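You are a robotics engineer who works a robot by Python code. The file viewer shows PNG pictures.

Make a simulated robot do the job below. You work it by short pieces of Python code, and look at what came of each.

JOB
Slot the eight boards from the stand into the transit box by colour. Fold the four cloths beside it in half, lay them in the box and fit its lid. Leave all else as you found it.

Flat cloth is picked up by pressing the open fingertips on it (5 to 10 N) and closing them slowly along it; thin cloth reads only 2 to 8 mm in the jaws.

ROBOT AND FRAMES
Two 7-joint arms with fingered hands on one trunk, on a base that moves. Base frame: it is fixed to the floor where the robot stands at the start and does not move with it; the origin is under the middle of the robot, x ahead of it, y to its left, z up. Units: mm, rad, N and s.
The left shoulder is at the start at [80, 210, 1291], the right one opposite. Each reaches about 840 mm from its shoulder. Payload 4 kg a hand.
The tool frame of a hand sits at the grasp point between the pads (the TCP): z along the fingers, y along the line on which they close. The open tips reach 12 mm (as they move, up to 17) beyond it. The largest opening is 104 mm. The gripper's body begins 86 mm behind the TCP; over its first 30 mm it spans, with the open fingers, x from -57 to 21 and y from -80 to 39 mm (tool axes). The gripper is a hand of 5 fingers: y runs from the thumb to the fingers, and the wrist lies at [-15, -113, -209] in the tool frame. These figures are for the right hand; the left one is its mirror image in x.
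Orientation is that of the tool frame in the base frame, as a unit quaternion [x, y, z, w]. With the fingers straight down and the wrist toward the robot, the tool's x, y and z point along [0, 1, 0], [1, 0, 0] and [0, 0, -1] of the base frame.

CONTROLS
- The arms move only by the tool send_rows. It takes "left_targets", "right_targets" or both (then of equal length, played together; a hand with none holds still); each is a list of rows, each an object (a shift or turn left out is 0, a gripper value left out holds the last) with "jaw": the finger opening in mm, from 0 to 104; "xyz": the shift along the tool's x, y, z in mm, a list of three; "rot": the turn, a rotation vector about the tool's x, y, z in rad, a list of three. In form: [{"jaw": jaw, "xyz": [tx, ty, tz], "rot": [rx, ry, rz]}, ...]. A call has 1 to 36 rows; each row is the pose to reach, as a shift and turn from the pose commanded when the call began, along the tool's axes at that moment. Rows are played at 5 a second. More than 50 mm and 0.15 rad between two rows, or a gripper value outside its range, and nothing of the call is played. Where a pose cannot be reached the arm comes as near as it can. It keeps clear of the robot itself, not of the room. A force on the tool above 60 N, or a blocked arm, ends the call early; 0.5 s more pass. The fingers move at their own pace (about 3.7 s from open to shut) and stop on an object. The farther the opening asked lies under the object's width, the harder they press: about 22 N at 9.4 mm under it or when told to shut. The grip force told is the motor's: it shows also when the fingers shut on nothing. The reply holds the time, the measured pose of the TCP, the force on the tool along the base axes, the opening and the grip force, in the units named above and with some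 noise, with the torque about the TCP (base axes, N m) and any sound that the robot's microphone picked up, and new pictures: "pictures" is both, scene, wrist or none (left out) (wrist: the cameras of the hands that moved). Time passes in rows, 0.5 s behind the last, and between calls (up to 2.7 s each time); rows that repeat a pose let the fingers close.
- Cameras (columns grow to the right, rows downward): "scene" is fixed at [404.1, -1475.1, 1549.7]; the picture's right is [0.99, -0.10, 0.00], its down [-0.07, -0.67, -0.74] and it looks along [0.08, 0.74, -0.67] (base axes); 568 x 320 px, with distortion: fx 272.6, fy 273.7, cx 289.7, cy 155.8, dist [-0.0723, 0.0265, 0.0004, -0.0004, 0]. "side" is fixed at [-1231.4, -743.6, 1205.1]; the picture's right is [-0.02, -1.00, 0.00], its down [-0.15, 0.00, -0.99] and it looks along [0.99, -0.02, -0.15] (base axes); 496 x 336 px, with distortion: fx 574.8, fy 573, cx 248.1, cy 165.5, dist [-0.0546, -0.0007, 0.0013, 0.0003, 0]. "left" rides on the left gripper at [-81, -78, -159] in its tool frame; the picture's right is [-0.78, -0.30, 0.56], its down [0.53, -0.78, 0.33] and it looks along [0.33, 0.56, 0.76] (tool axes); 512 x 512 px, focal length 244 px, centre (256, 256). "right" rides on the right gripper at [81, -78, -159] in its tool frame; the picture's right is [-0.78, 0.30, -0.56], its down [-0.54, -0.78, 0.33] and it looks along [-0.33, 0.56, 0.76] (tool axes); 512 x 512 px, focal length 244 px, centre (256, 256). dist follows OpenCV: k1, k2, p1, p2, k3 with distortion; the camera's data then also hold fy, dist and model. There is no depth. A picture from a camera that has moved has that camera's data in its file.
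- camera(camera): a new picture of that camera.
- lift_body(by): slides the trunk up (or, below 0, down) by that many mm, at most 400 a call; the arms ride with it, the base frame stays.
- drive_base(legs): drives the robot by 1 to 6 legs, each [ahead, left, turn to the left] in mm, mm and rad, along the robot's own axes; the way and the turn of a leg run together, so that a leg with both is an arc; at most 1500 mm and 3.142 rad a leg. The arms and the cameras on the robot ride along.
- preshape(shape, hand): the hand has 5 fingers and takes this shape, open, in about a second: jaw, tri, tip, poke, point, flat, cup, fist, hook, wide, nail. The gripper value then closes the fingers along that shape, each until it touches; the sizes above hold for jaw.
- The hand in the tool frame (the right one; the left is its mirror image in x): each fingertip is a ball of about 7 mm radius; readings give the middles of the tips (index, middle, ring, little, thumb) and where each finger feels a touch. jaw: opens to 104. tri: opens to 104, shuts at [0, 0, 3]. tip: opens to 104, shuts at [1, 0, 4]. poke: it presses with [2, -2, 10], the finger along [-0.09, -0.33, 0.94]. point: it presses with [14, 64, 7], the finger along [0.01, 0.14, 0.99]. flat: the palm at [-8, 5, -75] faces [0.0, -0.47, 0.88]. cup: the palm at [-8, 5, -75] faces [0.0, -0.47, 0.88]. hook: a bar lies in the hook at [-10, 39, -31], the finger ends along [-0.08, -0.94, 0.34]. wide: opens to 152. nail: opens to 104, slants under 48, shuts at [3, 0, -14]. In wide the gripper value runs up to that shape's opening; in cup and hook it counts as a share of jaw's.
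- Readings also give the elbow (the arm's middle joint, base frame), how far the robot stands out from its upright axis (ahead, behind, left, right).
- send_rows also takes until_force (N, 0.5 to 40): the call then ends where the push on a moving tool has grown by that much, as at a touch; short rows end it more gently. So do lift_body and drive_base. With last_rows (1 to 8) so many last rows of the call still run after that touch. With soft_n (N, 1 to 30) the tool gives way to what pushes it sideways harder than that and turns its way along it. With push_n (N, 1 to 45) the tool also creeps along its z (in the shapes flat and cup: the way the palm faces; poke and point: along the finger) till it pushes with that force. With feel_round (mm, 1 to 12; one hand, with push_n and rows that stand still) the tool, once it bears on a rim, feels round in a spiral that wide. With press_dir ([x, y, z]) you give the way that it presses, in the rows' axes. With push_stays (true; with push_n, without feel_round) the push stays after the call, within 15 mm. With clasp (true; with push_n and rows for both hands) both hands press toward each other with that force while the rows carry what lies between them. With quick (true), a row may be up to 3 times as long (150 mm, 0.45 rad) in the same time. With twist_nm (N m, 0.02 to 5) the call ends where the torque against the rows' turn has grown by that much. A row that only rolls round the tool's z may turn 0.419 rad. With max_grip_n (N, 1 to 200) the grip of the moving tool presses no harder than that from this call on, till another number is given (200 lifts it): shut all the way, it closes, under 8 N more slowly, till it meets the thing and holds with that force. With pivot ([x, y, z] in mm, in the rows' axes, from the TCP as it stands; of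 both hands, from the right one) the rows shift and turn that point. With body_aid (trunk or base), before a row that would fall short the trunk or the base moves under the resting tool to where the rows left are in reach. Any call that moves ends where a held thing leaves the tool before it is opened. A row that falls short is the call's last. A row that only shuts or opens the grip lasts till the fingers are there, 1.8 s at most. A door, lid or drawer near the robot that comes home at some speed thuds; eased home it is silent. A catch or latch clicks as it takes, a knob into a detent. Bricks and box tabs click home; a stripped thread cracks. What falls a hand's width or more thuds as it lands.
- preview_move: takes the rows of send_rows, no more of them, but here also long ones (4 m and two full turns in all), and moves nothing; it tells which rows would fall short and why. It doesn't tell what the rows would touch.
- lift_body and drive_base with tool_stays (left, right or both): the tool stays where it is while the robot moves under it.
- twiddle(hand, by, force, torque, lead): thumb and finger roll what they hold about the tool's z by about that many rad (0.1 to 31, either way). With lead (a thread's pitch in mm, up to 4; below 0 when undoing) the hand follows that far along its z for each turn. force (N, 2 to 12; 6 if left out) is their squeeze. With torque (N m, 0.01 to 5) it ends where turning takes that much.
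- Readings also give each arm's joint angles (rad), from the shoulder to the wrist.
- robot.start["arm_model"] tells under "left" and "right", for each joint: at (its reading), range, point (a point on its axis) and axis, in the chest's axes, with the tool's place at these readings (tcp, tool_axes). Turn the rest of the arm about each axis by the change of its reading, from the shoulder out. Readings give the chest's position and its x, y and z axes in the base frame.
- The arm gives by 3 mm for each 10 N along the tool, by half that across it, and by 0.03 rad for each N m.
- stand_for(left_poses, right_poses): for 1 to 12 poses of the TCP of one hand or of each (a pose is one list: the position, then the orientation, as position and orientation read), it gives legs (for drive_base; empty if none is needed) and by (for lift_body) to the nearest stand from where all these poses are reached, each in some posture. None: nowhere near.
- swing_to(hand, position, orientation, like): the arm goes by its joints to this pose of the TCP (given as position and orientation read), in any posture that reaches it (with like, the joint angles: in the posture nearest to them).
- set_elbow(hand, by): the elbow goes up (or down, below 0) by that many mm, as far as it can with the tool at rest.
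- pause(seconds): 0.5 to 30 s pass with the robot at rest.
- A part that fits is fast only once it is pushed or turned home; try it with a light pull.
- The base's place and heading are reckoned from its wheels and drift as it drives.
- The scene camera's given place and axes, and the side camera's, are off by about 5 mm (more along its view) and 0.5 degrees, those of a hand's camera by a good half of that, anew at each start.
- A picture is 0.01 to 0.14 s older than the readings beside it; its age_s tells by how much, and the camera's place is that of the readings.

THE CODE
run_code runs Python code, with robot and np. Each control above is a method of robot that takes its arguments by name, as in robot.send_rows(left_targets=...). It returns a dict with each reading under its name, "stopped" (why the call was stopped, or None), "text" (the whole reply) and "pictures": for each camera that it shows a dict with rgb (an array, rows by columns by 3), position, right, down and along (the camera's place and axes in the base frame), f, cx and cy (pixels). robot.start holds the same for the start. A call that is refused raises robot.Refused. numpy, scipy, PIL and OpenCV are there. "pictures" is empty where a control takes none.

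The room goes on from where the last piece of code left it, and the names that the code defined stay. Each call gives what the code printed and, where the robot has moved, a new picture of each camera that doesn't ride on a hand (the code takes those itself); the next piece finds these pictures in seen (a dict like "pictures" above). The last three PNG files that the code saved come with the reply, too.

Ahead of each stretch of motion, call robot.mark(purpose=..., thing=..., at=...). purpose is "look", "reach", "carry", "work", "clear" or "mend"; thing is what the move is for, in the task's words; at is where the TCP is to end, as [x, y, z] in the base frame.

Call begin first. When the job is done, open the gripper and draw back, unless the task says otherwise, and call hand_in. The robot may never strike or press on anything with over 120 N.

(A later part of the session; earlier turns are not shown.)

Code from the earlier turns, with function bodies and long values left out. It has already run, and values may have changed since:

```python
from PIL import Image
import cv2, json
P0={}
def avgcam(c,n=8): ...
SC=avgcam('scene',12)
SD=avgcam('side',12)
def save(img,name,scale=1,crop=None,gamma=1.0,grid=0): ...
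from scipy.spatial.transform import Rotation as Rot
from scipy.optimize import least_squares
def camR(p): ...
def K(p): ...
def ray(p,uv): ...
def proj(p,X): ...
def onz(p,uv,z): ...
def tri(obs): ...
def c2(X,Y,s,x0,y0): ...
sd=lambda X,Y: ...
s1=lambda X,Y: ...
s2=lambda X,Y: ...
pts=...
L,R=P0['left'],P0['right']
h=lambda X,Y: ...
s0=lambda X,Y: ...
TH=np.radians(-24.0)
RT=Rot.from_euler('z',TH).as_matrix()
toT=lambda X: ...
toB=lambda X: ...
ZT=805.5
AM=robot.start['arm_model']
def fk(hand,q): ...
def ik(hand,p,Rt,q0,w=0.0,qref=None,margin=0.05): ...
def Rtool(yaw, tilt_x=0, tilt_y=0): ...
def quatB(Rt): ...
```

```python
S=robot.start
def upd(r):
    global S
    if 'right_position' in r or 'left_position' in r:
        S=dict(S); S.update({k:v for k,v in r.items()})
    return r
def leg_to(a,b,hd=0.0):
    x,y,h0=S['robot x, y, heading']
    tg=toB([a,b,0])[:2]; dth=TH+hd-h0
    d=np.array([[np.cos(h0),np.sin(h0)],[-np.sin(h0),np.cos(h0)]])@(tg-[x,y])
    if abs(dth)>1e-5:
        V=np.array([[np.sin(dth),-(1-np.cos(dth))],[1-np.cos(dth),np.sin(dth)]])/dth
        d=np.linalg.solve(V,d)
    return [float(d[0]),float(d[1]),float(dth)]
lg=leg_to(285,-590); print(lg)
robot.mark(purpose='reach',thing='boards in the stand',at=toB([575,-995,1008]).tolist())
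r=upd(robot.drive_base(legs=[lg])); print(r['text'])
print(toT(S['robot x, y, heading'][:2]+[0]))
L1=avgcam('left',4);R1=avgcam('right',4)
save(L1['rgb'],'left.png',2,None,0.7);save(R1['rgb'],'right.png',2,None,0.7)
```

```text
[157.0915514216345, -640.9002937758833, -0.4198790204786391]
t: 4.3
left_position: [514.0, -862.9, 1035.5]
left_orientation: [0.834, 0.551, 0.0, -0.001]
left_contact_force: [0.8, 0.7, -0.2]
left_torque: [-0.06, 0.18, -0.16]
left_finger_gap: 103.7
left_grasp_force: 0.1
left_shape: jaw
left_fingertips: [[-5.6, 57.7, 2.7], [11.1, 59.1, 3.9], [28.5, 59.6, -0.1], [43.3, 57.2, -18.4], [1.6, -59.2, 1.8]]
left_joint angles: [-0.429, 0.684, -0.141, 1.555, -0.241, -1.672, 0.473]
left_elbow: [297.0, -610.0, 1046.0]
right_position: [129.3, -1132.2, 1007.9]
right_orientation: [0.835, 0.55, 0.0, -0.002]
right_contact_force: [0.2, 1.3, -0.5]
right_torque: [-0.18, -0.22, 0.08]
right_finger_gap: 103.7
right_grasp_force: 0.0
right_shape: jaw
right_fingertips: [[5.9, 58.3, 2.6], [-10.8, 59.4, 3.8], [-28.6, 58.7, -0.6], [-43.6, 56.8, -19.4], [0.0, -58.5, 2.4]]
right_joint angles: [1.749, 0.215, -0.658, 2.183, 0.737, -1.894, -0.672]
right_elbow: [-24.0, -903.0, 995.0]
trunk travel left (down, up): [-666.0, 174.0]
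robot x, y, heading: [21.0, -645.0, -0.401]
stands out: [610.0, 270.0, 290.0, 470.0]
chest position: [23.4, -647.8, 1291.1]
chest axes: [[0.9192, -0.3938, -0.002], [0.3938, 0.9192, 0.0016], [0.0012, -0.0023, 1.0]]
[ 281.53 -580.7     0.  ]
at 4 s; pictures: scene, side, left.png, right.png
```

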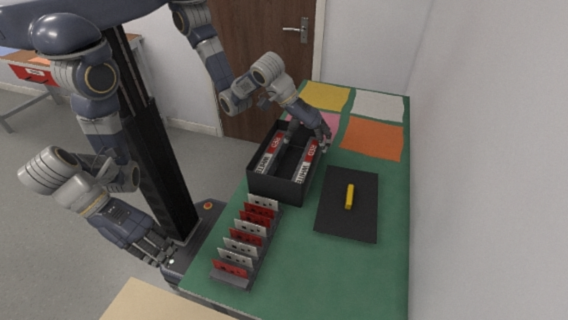

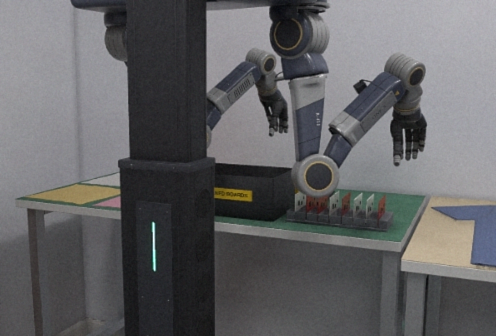

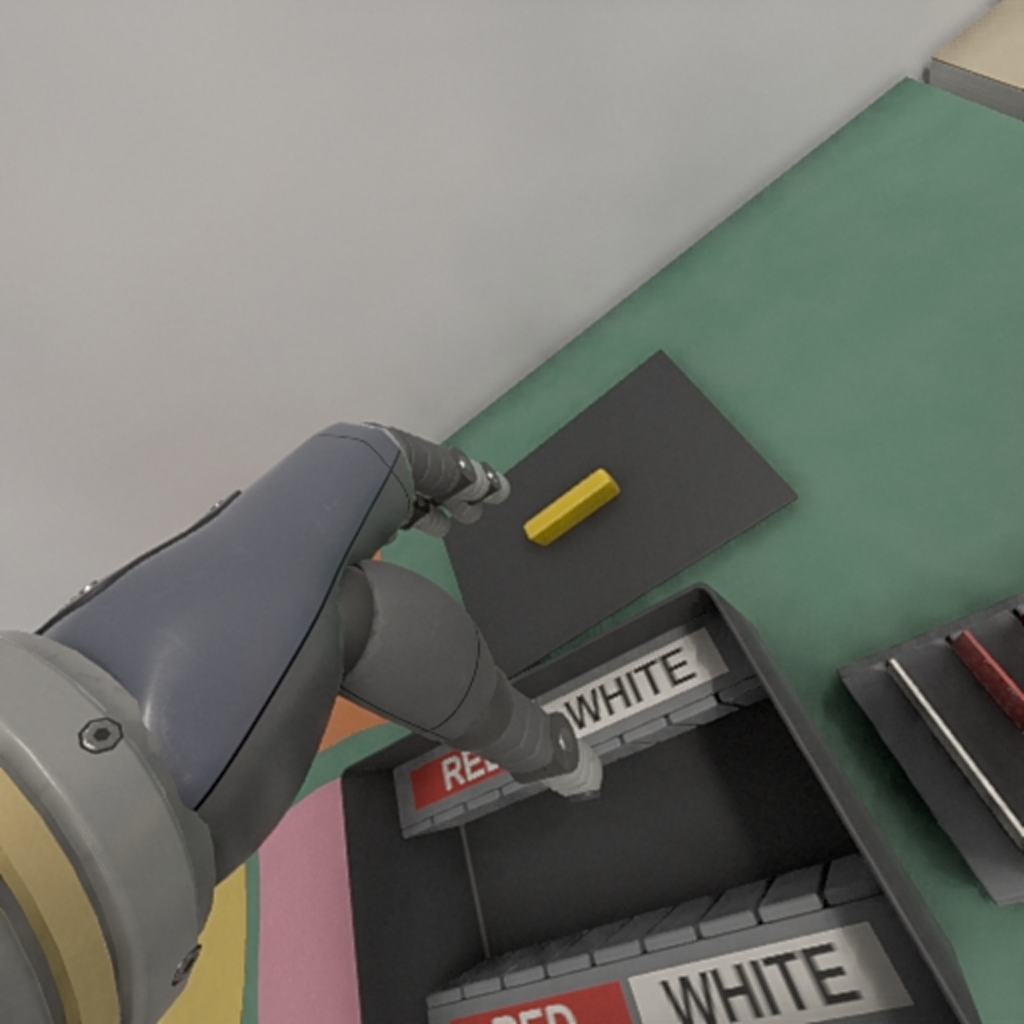

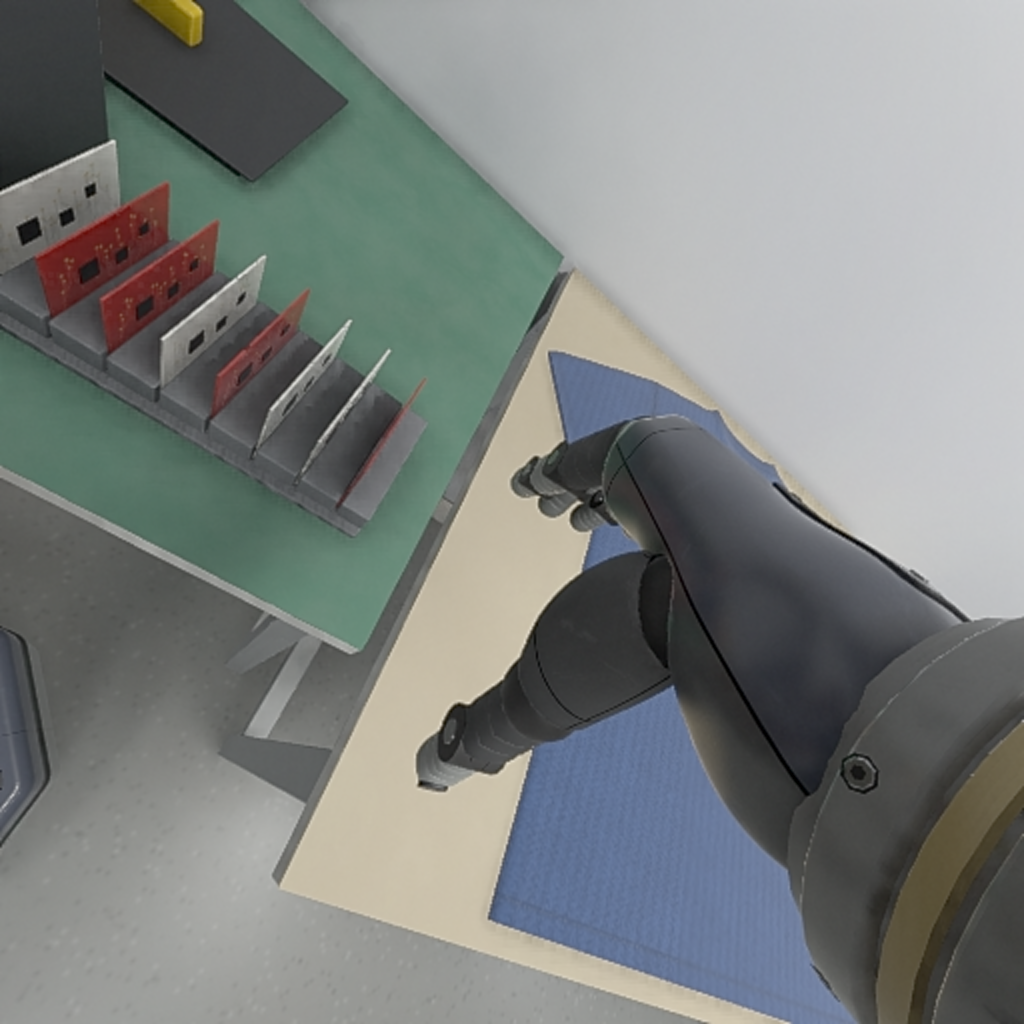

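```python
L1=avgcam('left',10);R1=avgcam('right',10)
save(L1['rgb'],'left.png',5,(200,400,480,512),0.6,10)
save(L1['rgb'],'left2.png',5,(160,280,420,440),0.6,10)
save(R1['rgb'],'right.png',5,(0,50,230,280),0.7,10)
def rect(p,z,a0,a1,b0,b1,s=3,name=None,gamma=0.7,grid=20):
    # top view in the table frame: up=+a, left=+b
    A=a1-(np.arange(int((a1-a0)*s))+.5)/s; B=b1-(np.arange(int((b1-b0)*s))+.5)/s
    AA,BB=np.meshgrid(A,B,indexing='ij')
    X=toB(np.stack([AA.ravel(),BB.ravel(),np.full(AA.size,float(z))],1))
    c=(X-np.array(p['position']))@camR(p).T
    x=c[:,0]/c[:,2];y=c[:,1]/c[:,2]; d=p.get('dist',np.zeros(5)); r2=x*x+y*y
    k=1+d[0]*r2+d[1]*r2*r2
    xd=x*k+2*d[2]*x*y+d[3]*(r2+2*x*x); yd=y*k+d[2]*(r2+2*y*y)+2*d[3]*x*y
    u=p['f']*xd+p['cx']; v=p.get('fy',p['f'])*yd+p['cy']
    u[c[:,2]<=0]=-10
    im=cv2.remap(np.asarray(p['rgb'],np.float32),u.reshape(AA.shape).astype(np.float32),v.reshape(AA.shape).astype(np.float32),cv2.INTER_CUBIC)
    im=(255*(np.clip(im,0,255)/255)**gamma).astype(np.uint8).copy()
    if grid:
        for a in range(int(np.ceil(a0/grid))*grid,int(a1),grid):
            Y=int((a1-a)*s); cv2.line(im,(0,Y),(10,Y),(0,255,255),1); cv2.putText(im,str(a),(12,Y+4),0,0.4,(0,255,255),1)
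            for b in range(int(np.ceil(b0/grid))*grid,int(b1),grid): cv2.circle(im,(int((b1-b)*s),Y),1,(0,255,255),-1)
        for b in range(int(np.ceil(b0/grid))*grid,int(b1),grid):
            Xx=int((b1-b)*s); cv2.line(im,(Xx,0),(Xx,10),(0,255,255),1); cv2.putText(im,str(b),(Xx-16,22),0,0.4,(0,255,255),1)
    if name: Image.fromarray(im).save(name)
    return im
print(toT(L1['position']),toT(R1['position']))
```

```text
[ 744.11 -662.3  1195.1 ] [ 499.07 -903.09 1167.7 ]
at 4 s; pictures: left.png, left2.png, right.png
```

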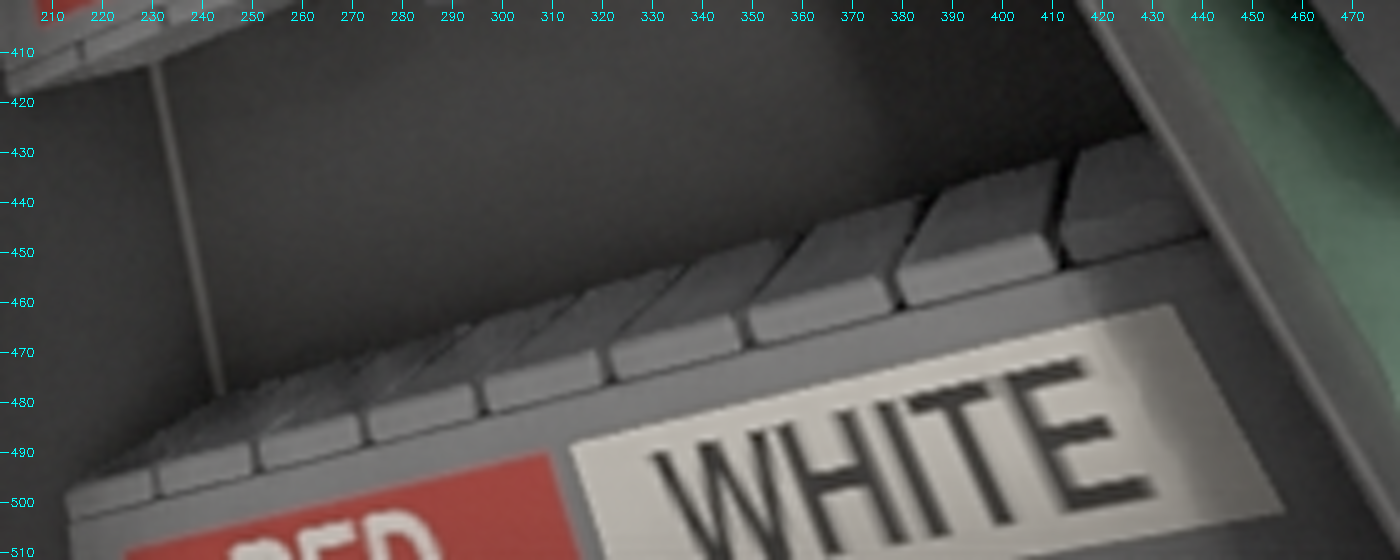

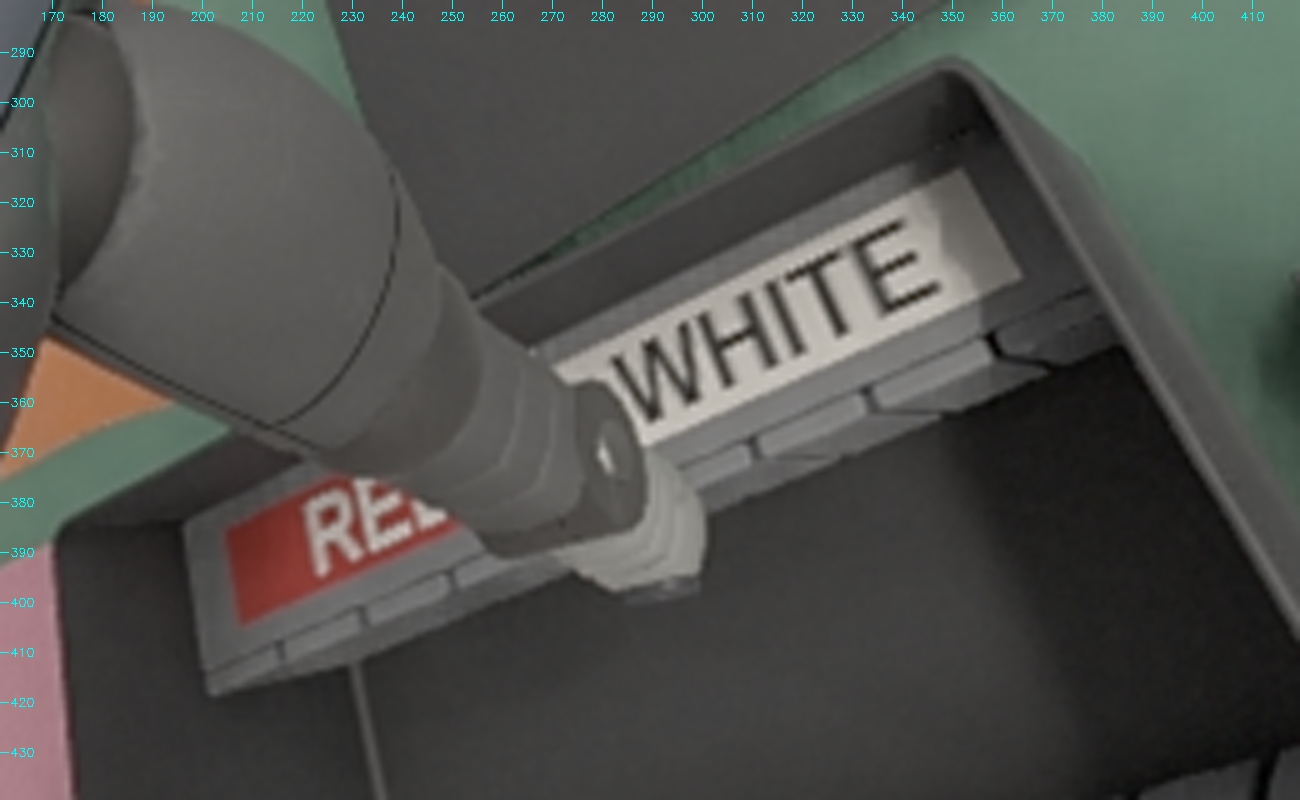

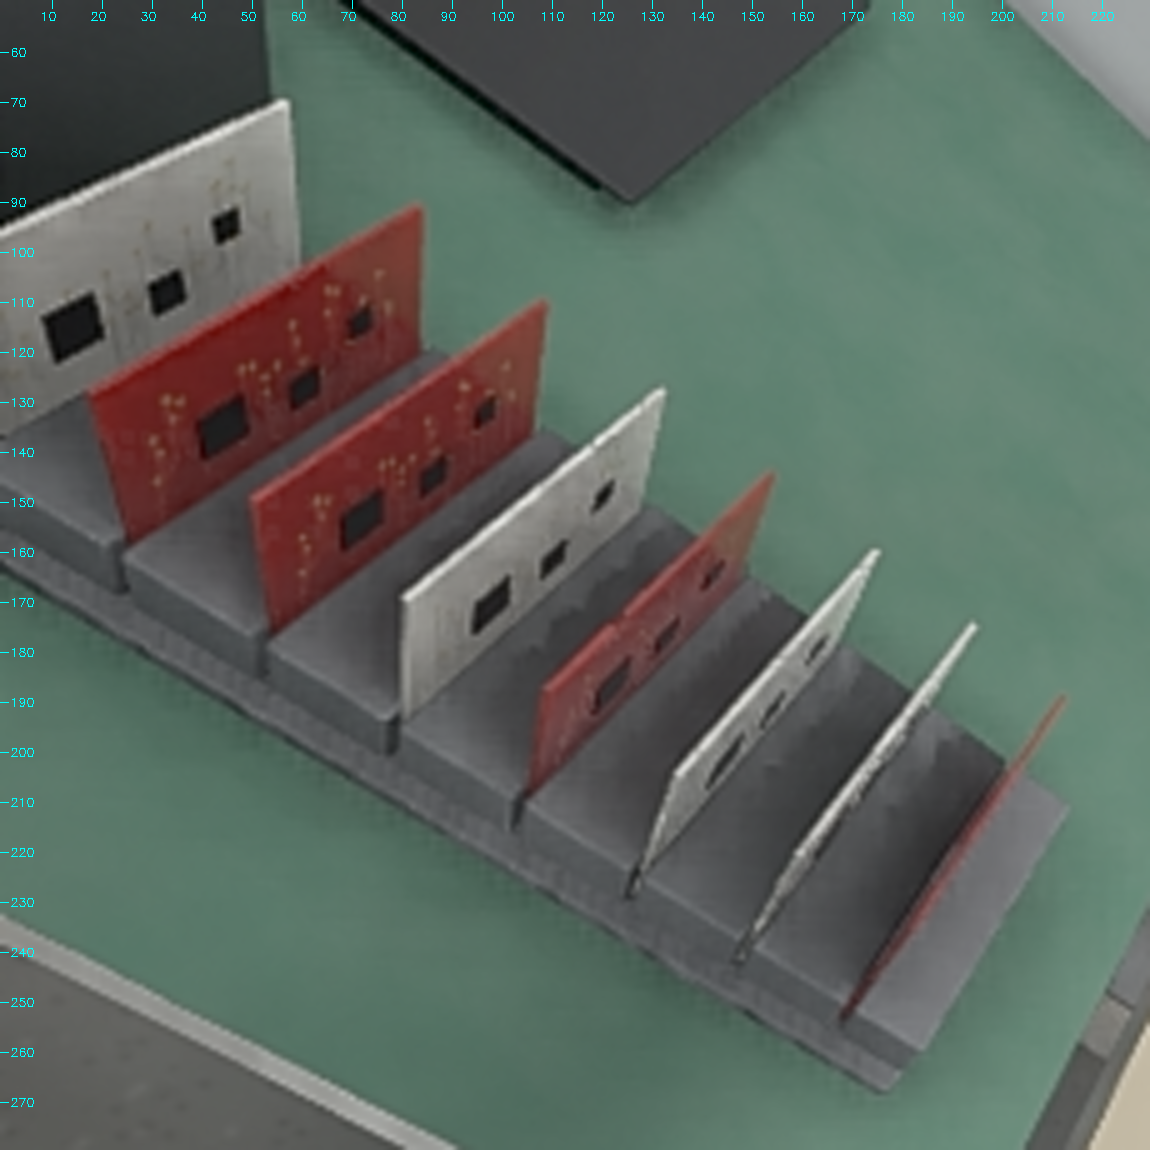

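```python
l1=lambda X,Y:c2(X,Y,5,200,400); l2=lambda X,Y:c2(X,Y,5,160,280); r1=lambda X,Y:c2(X,Y,5,0,50)
# rim and table checks
print('rim FR',toT(onz(L1,l2(955,55),930)),'rim FL',toT(onz(L1,l2(50,527),930)))
print('table NR',toT(onz(R1,h(357,648),ZT)),'FR',toT(onz(R1,h(563,257),ZT)),toT(onz(L1,h(908,77),ZT)))
for nm,l,rr in [('lid NR',h(798,496),r1(633,204)),('lid FR',h(660,350),h(349,102)),('b0 far',h(892,659),r1(285,99)),('b1 far',h(966,630),r1(420,203))]:
    X,e=tri([(L1,l),(R1,rr)]); print(nm,toT(X),e)
for nm,l,s in [('red far/in/left',l2(241,627),s1(617,277)),('white near split',l1(570,444),s1(304,393)),('red near split',l1(551,453),s1(306,386)),('red near left',l1(125,552),s1(391,226)),('far rail end',l2(208,697),s1(600,250))]:
    X,e=tri([(L1,l),(SC,s)]); print(nm,toT(X),e)
ns=[(157,497),(258,472),(368,443),(484,413),(611,383),(748,346),(901,308),(1062,267)]
fs=[(280,645),(361,610),(450,573),None,None,(752,440),(869,391),(993,335)]
for z in [880,885,890]:
    print(z); print(np.array([toT(onz(L1,l1(*x),z))[:2] for x in ns]).T); print(np.array([toT(onz(L1,l2(*x),z))[:2] for x in fs if x]).T)
bn=[None,(89,393),(251,497),(404,596),(543,688),(676,773),(797,853),(915,927)]
bf=[(285,99),(420,203),(546,298),(663,388),(773,472),(877,549),(974,624),(1063,695)]
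print(np.array([toT(onz(R1,r1(*x),883))[:2] for x in bn if x]).T);print(np.array([toT(onz(R1,r1(*x),883))[:2] for x in bf]).T)
rect(L1,885,630,850,-660,-330,4,'left.png',0.6)
```

```text
rim FR [ 828.47 -631.76  930.  ] rim FL [ 828.07 -338.79  930.  ]
table NR [ 584.97 -982.17  805.5 ] FR [1173.13 -981.8   805.5 ] [1175.68 -981.01  805.5 ]
lid NR [ 888.89 -707.46  813.2 ] [0.2, 0.2]
lid FR [1083.07 -692.5   812.04] [0.5, 0.5]
b0 far [ 765.66 -686.78  881.24] [0.6, 0.6]
b1 far [ 765.35 -719.97  881.37] [0.7, 0.7]
red far/in/left [ 790.33 -354.22  873.46] [1.4, 1.4]
white near split [ 673.49 -486.69  875.26] [0.7, 0.7]
red near split [ 672.53 -481.25  874.73] [0.6, 0.6]
red near left [ 671.76 -356.04  876.7 ] [0.0, 0.0]
far rail end [ 776.33 -334.92  872.33] [1.1, 1.1]
880
[[ 681.06  681.18  681.6   681.91  681.79  682.35  682.46  682.7 ]
 [-372.64 -405.51 -438.76 -471.14 -503.59 -536.08 -569.01 -600.68]]
[[ 781.38  781.5   781.29  782.2   782.01  782.6 ]
 [-372.87 -405.11 -438.2  -536.55 -569.35 -601.95]]
885
[[ 682.06  682.18  682.59  682.9   682.78  683.33  683.44  683.67]
 [-377.24 -409.58 -442.31 -474.17 -506.11 -538.09 -570.49 -601.65]]
[[ 780.79  780.9   780.7   781.6   781.41  781.99]
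 [-377.46 -409.19 -441.76 -538.55 -570.82 -602.9 ]]
890
[[ 683.06  683.18  683.58  683.88  683.77  684.31  684.42  684.65]
 [-381.84 -413.66 -445.86 -477.21 -508.63 -540.09 -571.98 -602.63]]
[[ 780.2   780.31  780.11  781.    780.81  781.38]
 [-382.05 -413.27 -445.31 -540.54 -572.3  -603.86]]
[[ 664.8   665.23  665.5   665.3   665.81  665.66  666.5 ]
 [-721.58 -753.2  -785.68 -817.88 -850.6  -883.   -916.33]]
[[ 763.54  763.26  763.55  763.32  763.27  763.97  763.66  762.64]
 [-687.73 -720.6  -753.07 -785.64 -818.15 -850.45 -883.02 -915.01]]
at 4 s; pictures: left.png
```

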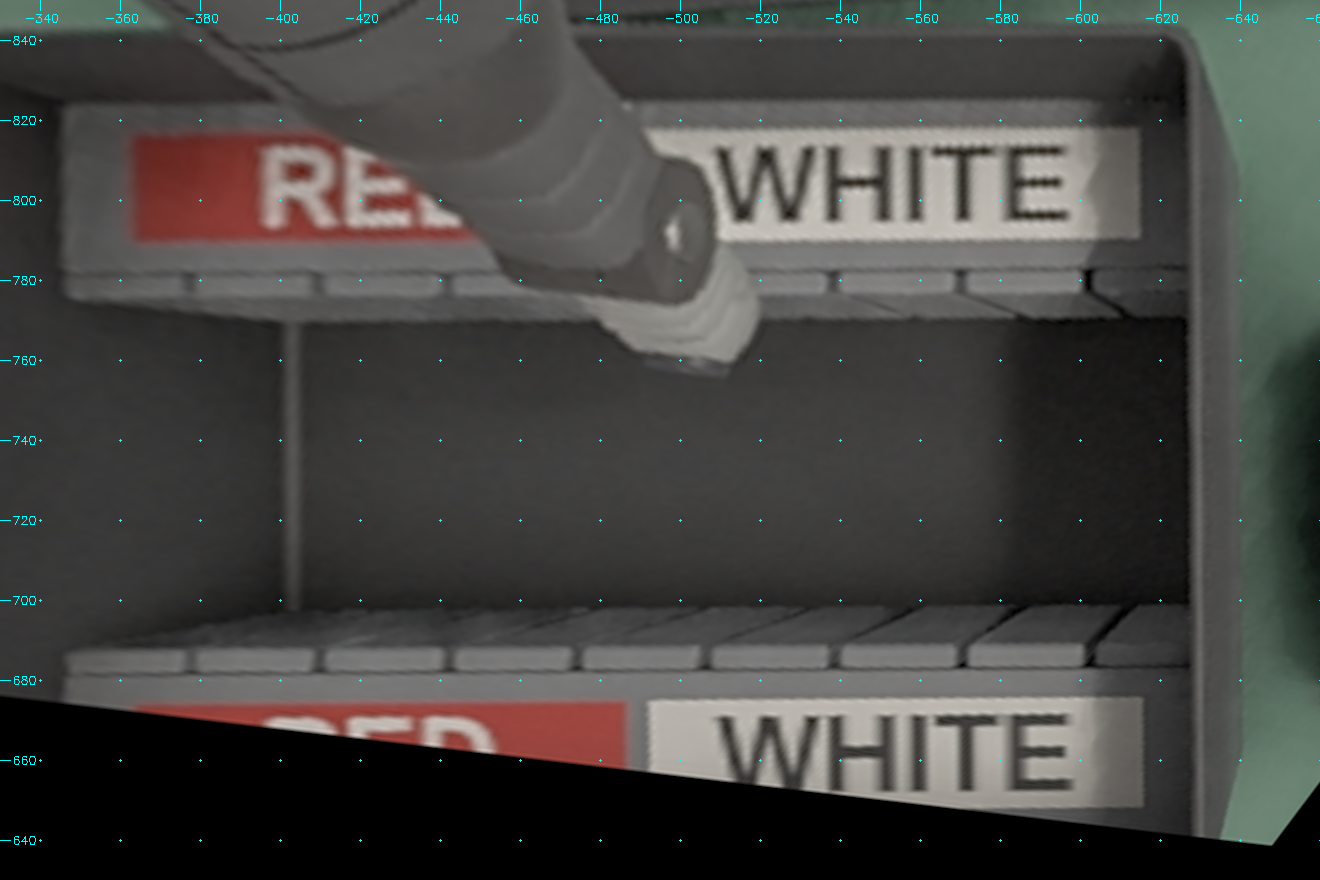

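```python
from scipy.spatial.transform import Slerp
def pose(hand):
    return toT(S[hand+'_position']), RT.T@Rot.from_quat(S[hand+'_orientation']).as_matrix()
def dense(p0,R0,wps,rnd=30):
    P=[np.array(p0,float)]+[np.array(w[0],float) for w in wps]
    Rs=[R0]
    for w in wps: Rs.append(Rs[-1] if len(w)<2 or w[1] is None else w[1])
    n=len(P)-1; pts_=[];ts=[]
    Ls=[max(np.linalg.norm(P[i+1]-P[i]),1e-6) for i in range(n)]
    def seg(t):
        i=min(int(t),n-1); return P[i]+(P[i+1]-P[i])*(t-i)
    T=np.linspace(0,n,200*n+1); out=np.array([seg(t) for t in T])
    rr=rnd if np.ndim(rnd) else [rnd]*n
    for i in range(1,n):
        fa=min(rr[i-1]/Ls[i-1],0.5 if i>1 else 0.9); fb=min(rr[i-1]/Ls[i],0.5 if i<n-1 else 0.9)
        if fa<=0 or fb<=0: continue
        m=(T>=i-fa)&(T<=i+fb); u=((T[m]-(i-fa))/(fa+fb))[:,None]
        out[m]=(1-u)**2*seg(i-fa)+2*u*(1-u)*P[i]+u**2*seg(i+fb)
    rot=Slerp(np.arange(n+1),Rot.from_matrix(np.array(Rs)))(T)
    return T,out,rot
def effort(out,rot,v,w):
    dp=np.linalg.norm(np.diff(out,axis=0),axis=1)/v; dr=(rot[1:]*rot[:-1].inv()).magnitude()/w
    return np.r_[0,np.cumsum(np.maximum(np.maximum(dp,dr),1e-9))]
def profile(N,ramp=1.5):
    t=(np.arange(N*20)+.5)/20; sp=np.minimum(1,np.minimum(t/ramp+0.15,(N-t)/ramp+0.15))
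    c=np.cumsum(sp); return (c/c[-1])[19::20]
CMD={}
def mkrows(spec,v=44,w=0.135,rnd=30,hold=0,N=None,base=None):
    D={}
    for hand,wps in spec.items():
        p0,R0=base[hand] if base and hand in base else pose(hand)
        T,out,rot=dense(p0,R0,wps,rnd); D[hand]=(p0,R0,T,out,rot,effort(out,rot,v,w),wps)
    tot=max(d[5][-1] for d in D.values())
    if N is None:
        N=max(1,int(np.ceil(tot)))
        while np.max(np.diff(np.r_[0,profile(N)]))*tot>1.0: N+=1
    res={}
    for hand,(p0,R0,T,out,rot,E,wps) in D.items():
        rows=[]
        for f in list(profile(N))+[1.0]*hold:
            t=np.interp(f*E[-1],E,T); p=np.array([np.interp(t,T,out[:,k]) for k in range(3)])
            Rr=rot[int(round(t*200))].as_matrix()
            row={'xyz':(R0.T@(p-p0)).round(2).tolist(),'rot':Rot.from_matrix(R0.T@Rr).as_rotvec().round(5).tolist()}
            i=min(int(np.ceil(t-1e-9))-1,len(wps)-1); j=None
            for k in range(max(i,0)+1):
                if len(wps[k])>2 and wps[k][2] is not None: j=wps[k][2]
            if j is not None: row['jaw']=float(j)
            rows.append(row)
        res[hand+'_targets']=rows
    return res
def brief(r,hands=('left','right')):
    s='t=%.1f stopped=%s'%(r.get('t',-1),r.get('stopped'))
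    for hd in hands:
        p,Rm=pose(hd); s+='\n %s p=%s y=%s z=%s F=%s gap=%s grip=%s'%(hd,p.round(1),Rm[:,1].round(3).tolist(),Rm[:,2].round(3).tolist(),toT(S[hd+'_contact_force']).round(1),S[hd+'_finger_gap'],S[hd+'_grasp_force'])
    known=('t:','left_','right_','trunk','robot x','stands','chest')
    ex=[l for l in r['text'].split('\n') if not l.startswith(known) or 'touch' in l]
    print(s); 
    if ex: print('  ',' | '.join(ex))
def move(spec,v=44,w=0.135,rnd=30,hold=0,N=None,base=None,quiet=False,**kw):
    rows=mkrows(spec,v,w,rnd,hold,N,base)
    r=upd(robot.send_rows(**rows,**kw))
    if not quiet: brief(r,list(spec))
    return r
def preview(spec,**k):
    print(robot.preview_move(**mkrows(spec,**k))['text'])
def mark(purpose,thing,p): robot.mark(purpose=purpose,thing=thing,at=[float(x) for x in toB(p)])
spec={'left':[((800,-420,1040),Rtool(-20)),((752,-228,975),Rtool(-45))],'right':[((660,-860,1000),Rtool(45),24),((715,-700,975),Rtool(90),24)]}
preview(spec); print(len(mkrows(spec)['left_targets']))
```

```text
every row is in reach
left fingertips at the last pose, as now bent (base frame): [[609.0, -568.0, 973.0], [625.0, -563.0, 972.0], [641.0, -558.0, 976.0], [654.0, -550.0, 995.0], [572.0, -457.0, 973.0]]
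right fingertips at the last pose, as now bent (base frame): [[386.0, -872.0, 973.0], [402.0, -878.0, 972.0], [417.0, -885.0, 976.0], [430.0, -893.0, 995.0], [344.0, -982.0, 974.0]]
13
at 4 s; pictures: scene, side
```

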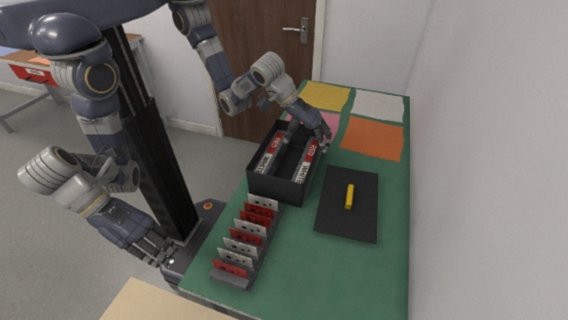

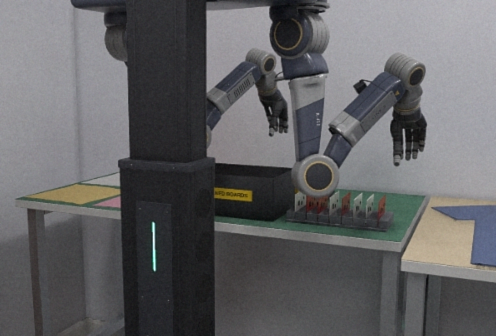

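```python
mark('reach','first white board',(715,-700,975))
r=upd(robot.preshape(shape='tri',hand='right')); print(S['right_fingertips'])
r=move(spec); print(S['right_fingertips'],S['right_joint angles'],toT(S['right_elbow']),toT(S['left_elbow']))
L2=avgcam('left',8);R2=avgcam('right',8);SC2=avgcam('scene',8);SD2=avgcam('side',8)
save(L2['rgb'],'left.png',2,None,0.7);save(R2['rgb'],'right.png',2,None,0.7)
save(SD2['rgb'],'side.png',6,(240,60,420,240),0.7,20)
```

```text
[[9.5, 57.6, 3.2], [-9.4, 60.4, 4.2], [-25.0, -7.3, -50.1], [-36.4, -9.3, -56.1], [0.0, -58.5, 2.4]]
t=8.9 stopped=None
 left p=[ 751.  -227.5  975.2] y=[0.71, -0.705, 0.002] z=[0.001, -0.002, -1.0] F=[0.4 0.3 0.8] gap=103.7 grip=0.0
 right p=[ 713.6 -699.   975.8] y=[0.004, 1.0, 0.004] z=[-0.001, 0.004, -1.0] F=[1.  0.7 0.3] gap=23.6 grip=0.0
   left joints allow a turn about the tool's z of: [2.443, -4.538] | right joints allow a turn about the tool's z of: [2.269, -2.443]
[[8.9, 19.3, 4.3], [-8.7, 19.0, 4.2], [-25.2, -7.3, -55.4], [-36.1, -9.1, -61.9], [0.5, -20.2, 3.0]] [0.773, 0.663, -0.979, 1.655, 1.196, -1.691, -1.025] [ 481.57 -921.82 1048.  ] [ 485.94 -304.69 1026.  ]
at 9 s; pictures: scene, side, left.png, right.png, side.png
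```

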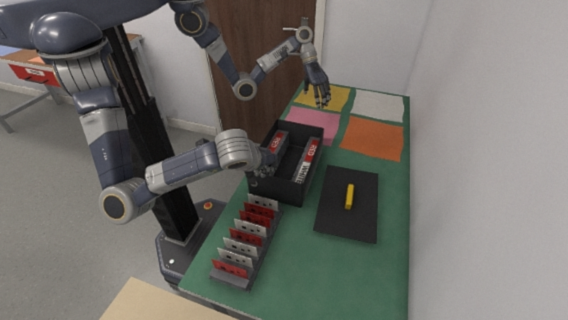

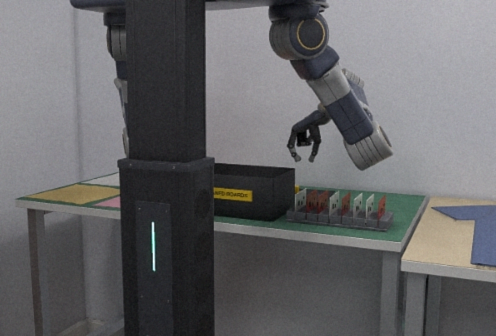

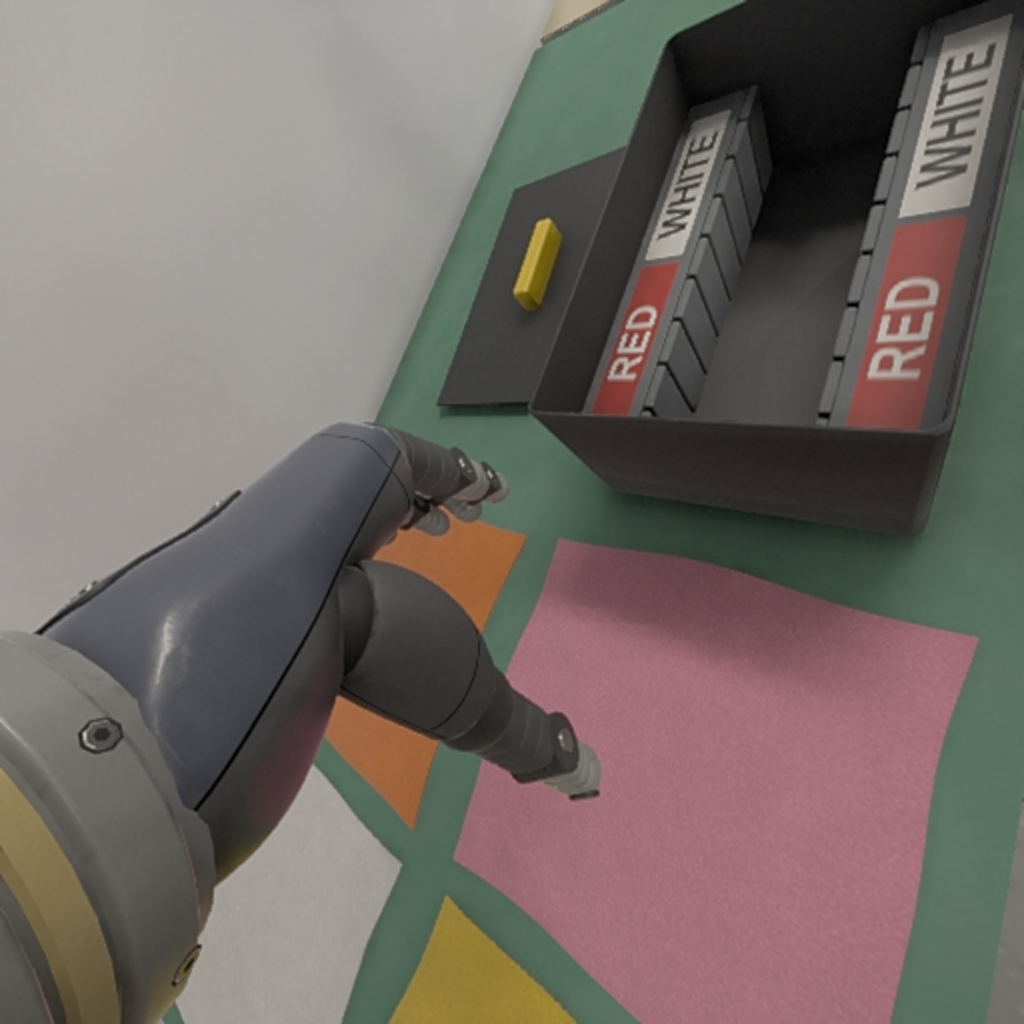

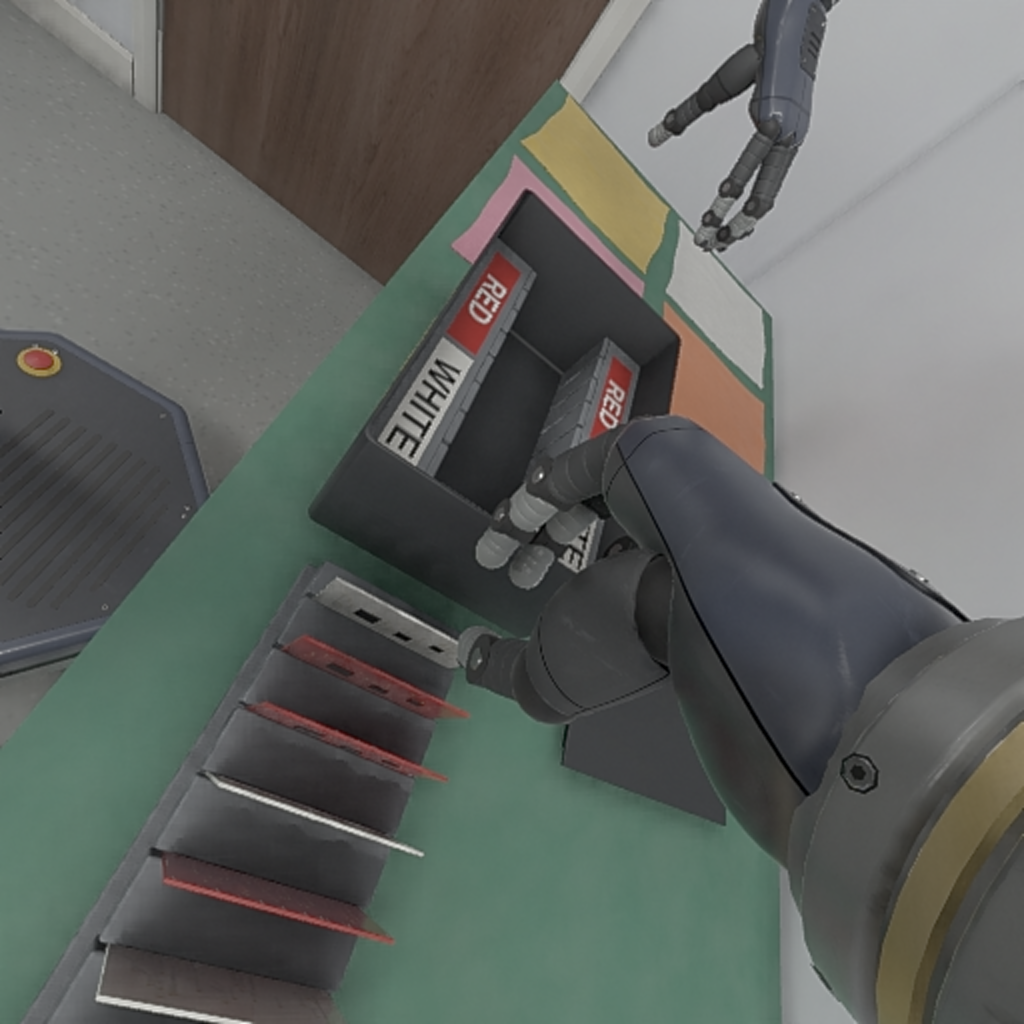

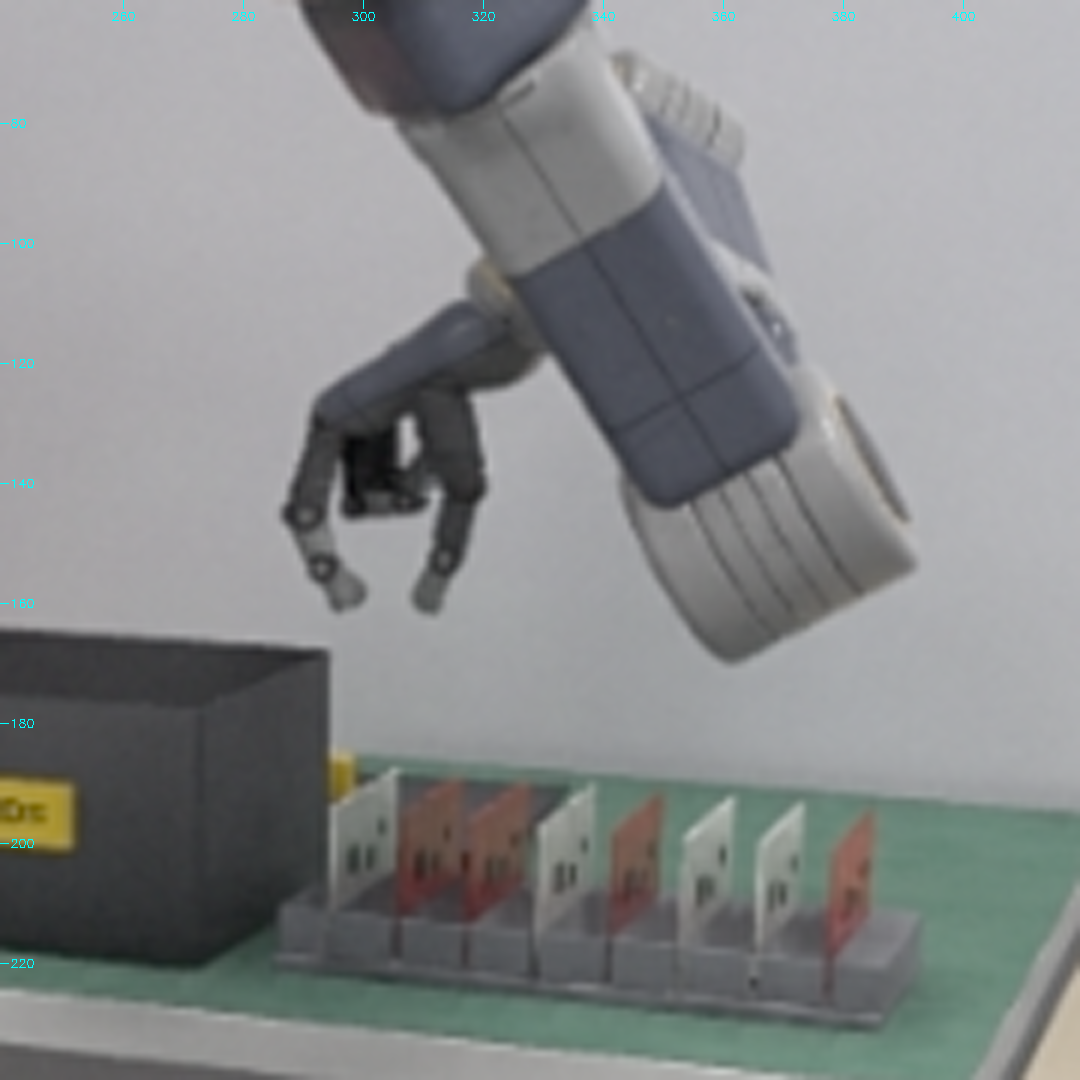

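```python
save(R2['rgb'],'right.png',6,(60,270,250,460),0.7,10)
save(R2['rgb'],'right2.png',7,(170,85,350,290),0.6,10)
save(L2['rgb'],'left.png',5,(255,0,512,230),0.6,10)
```

```text
at 9 s; pictures: right.png, right2.png, left.png
```

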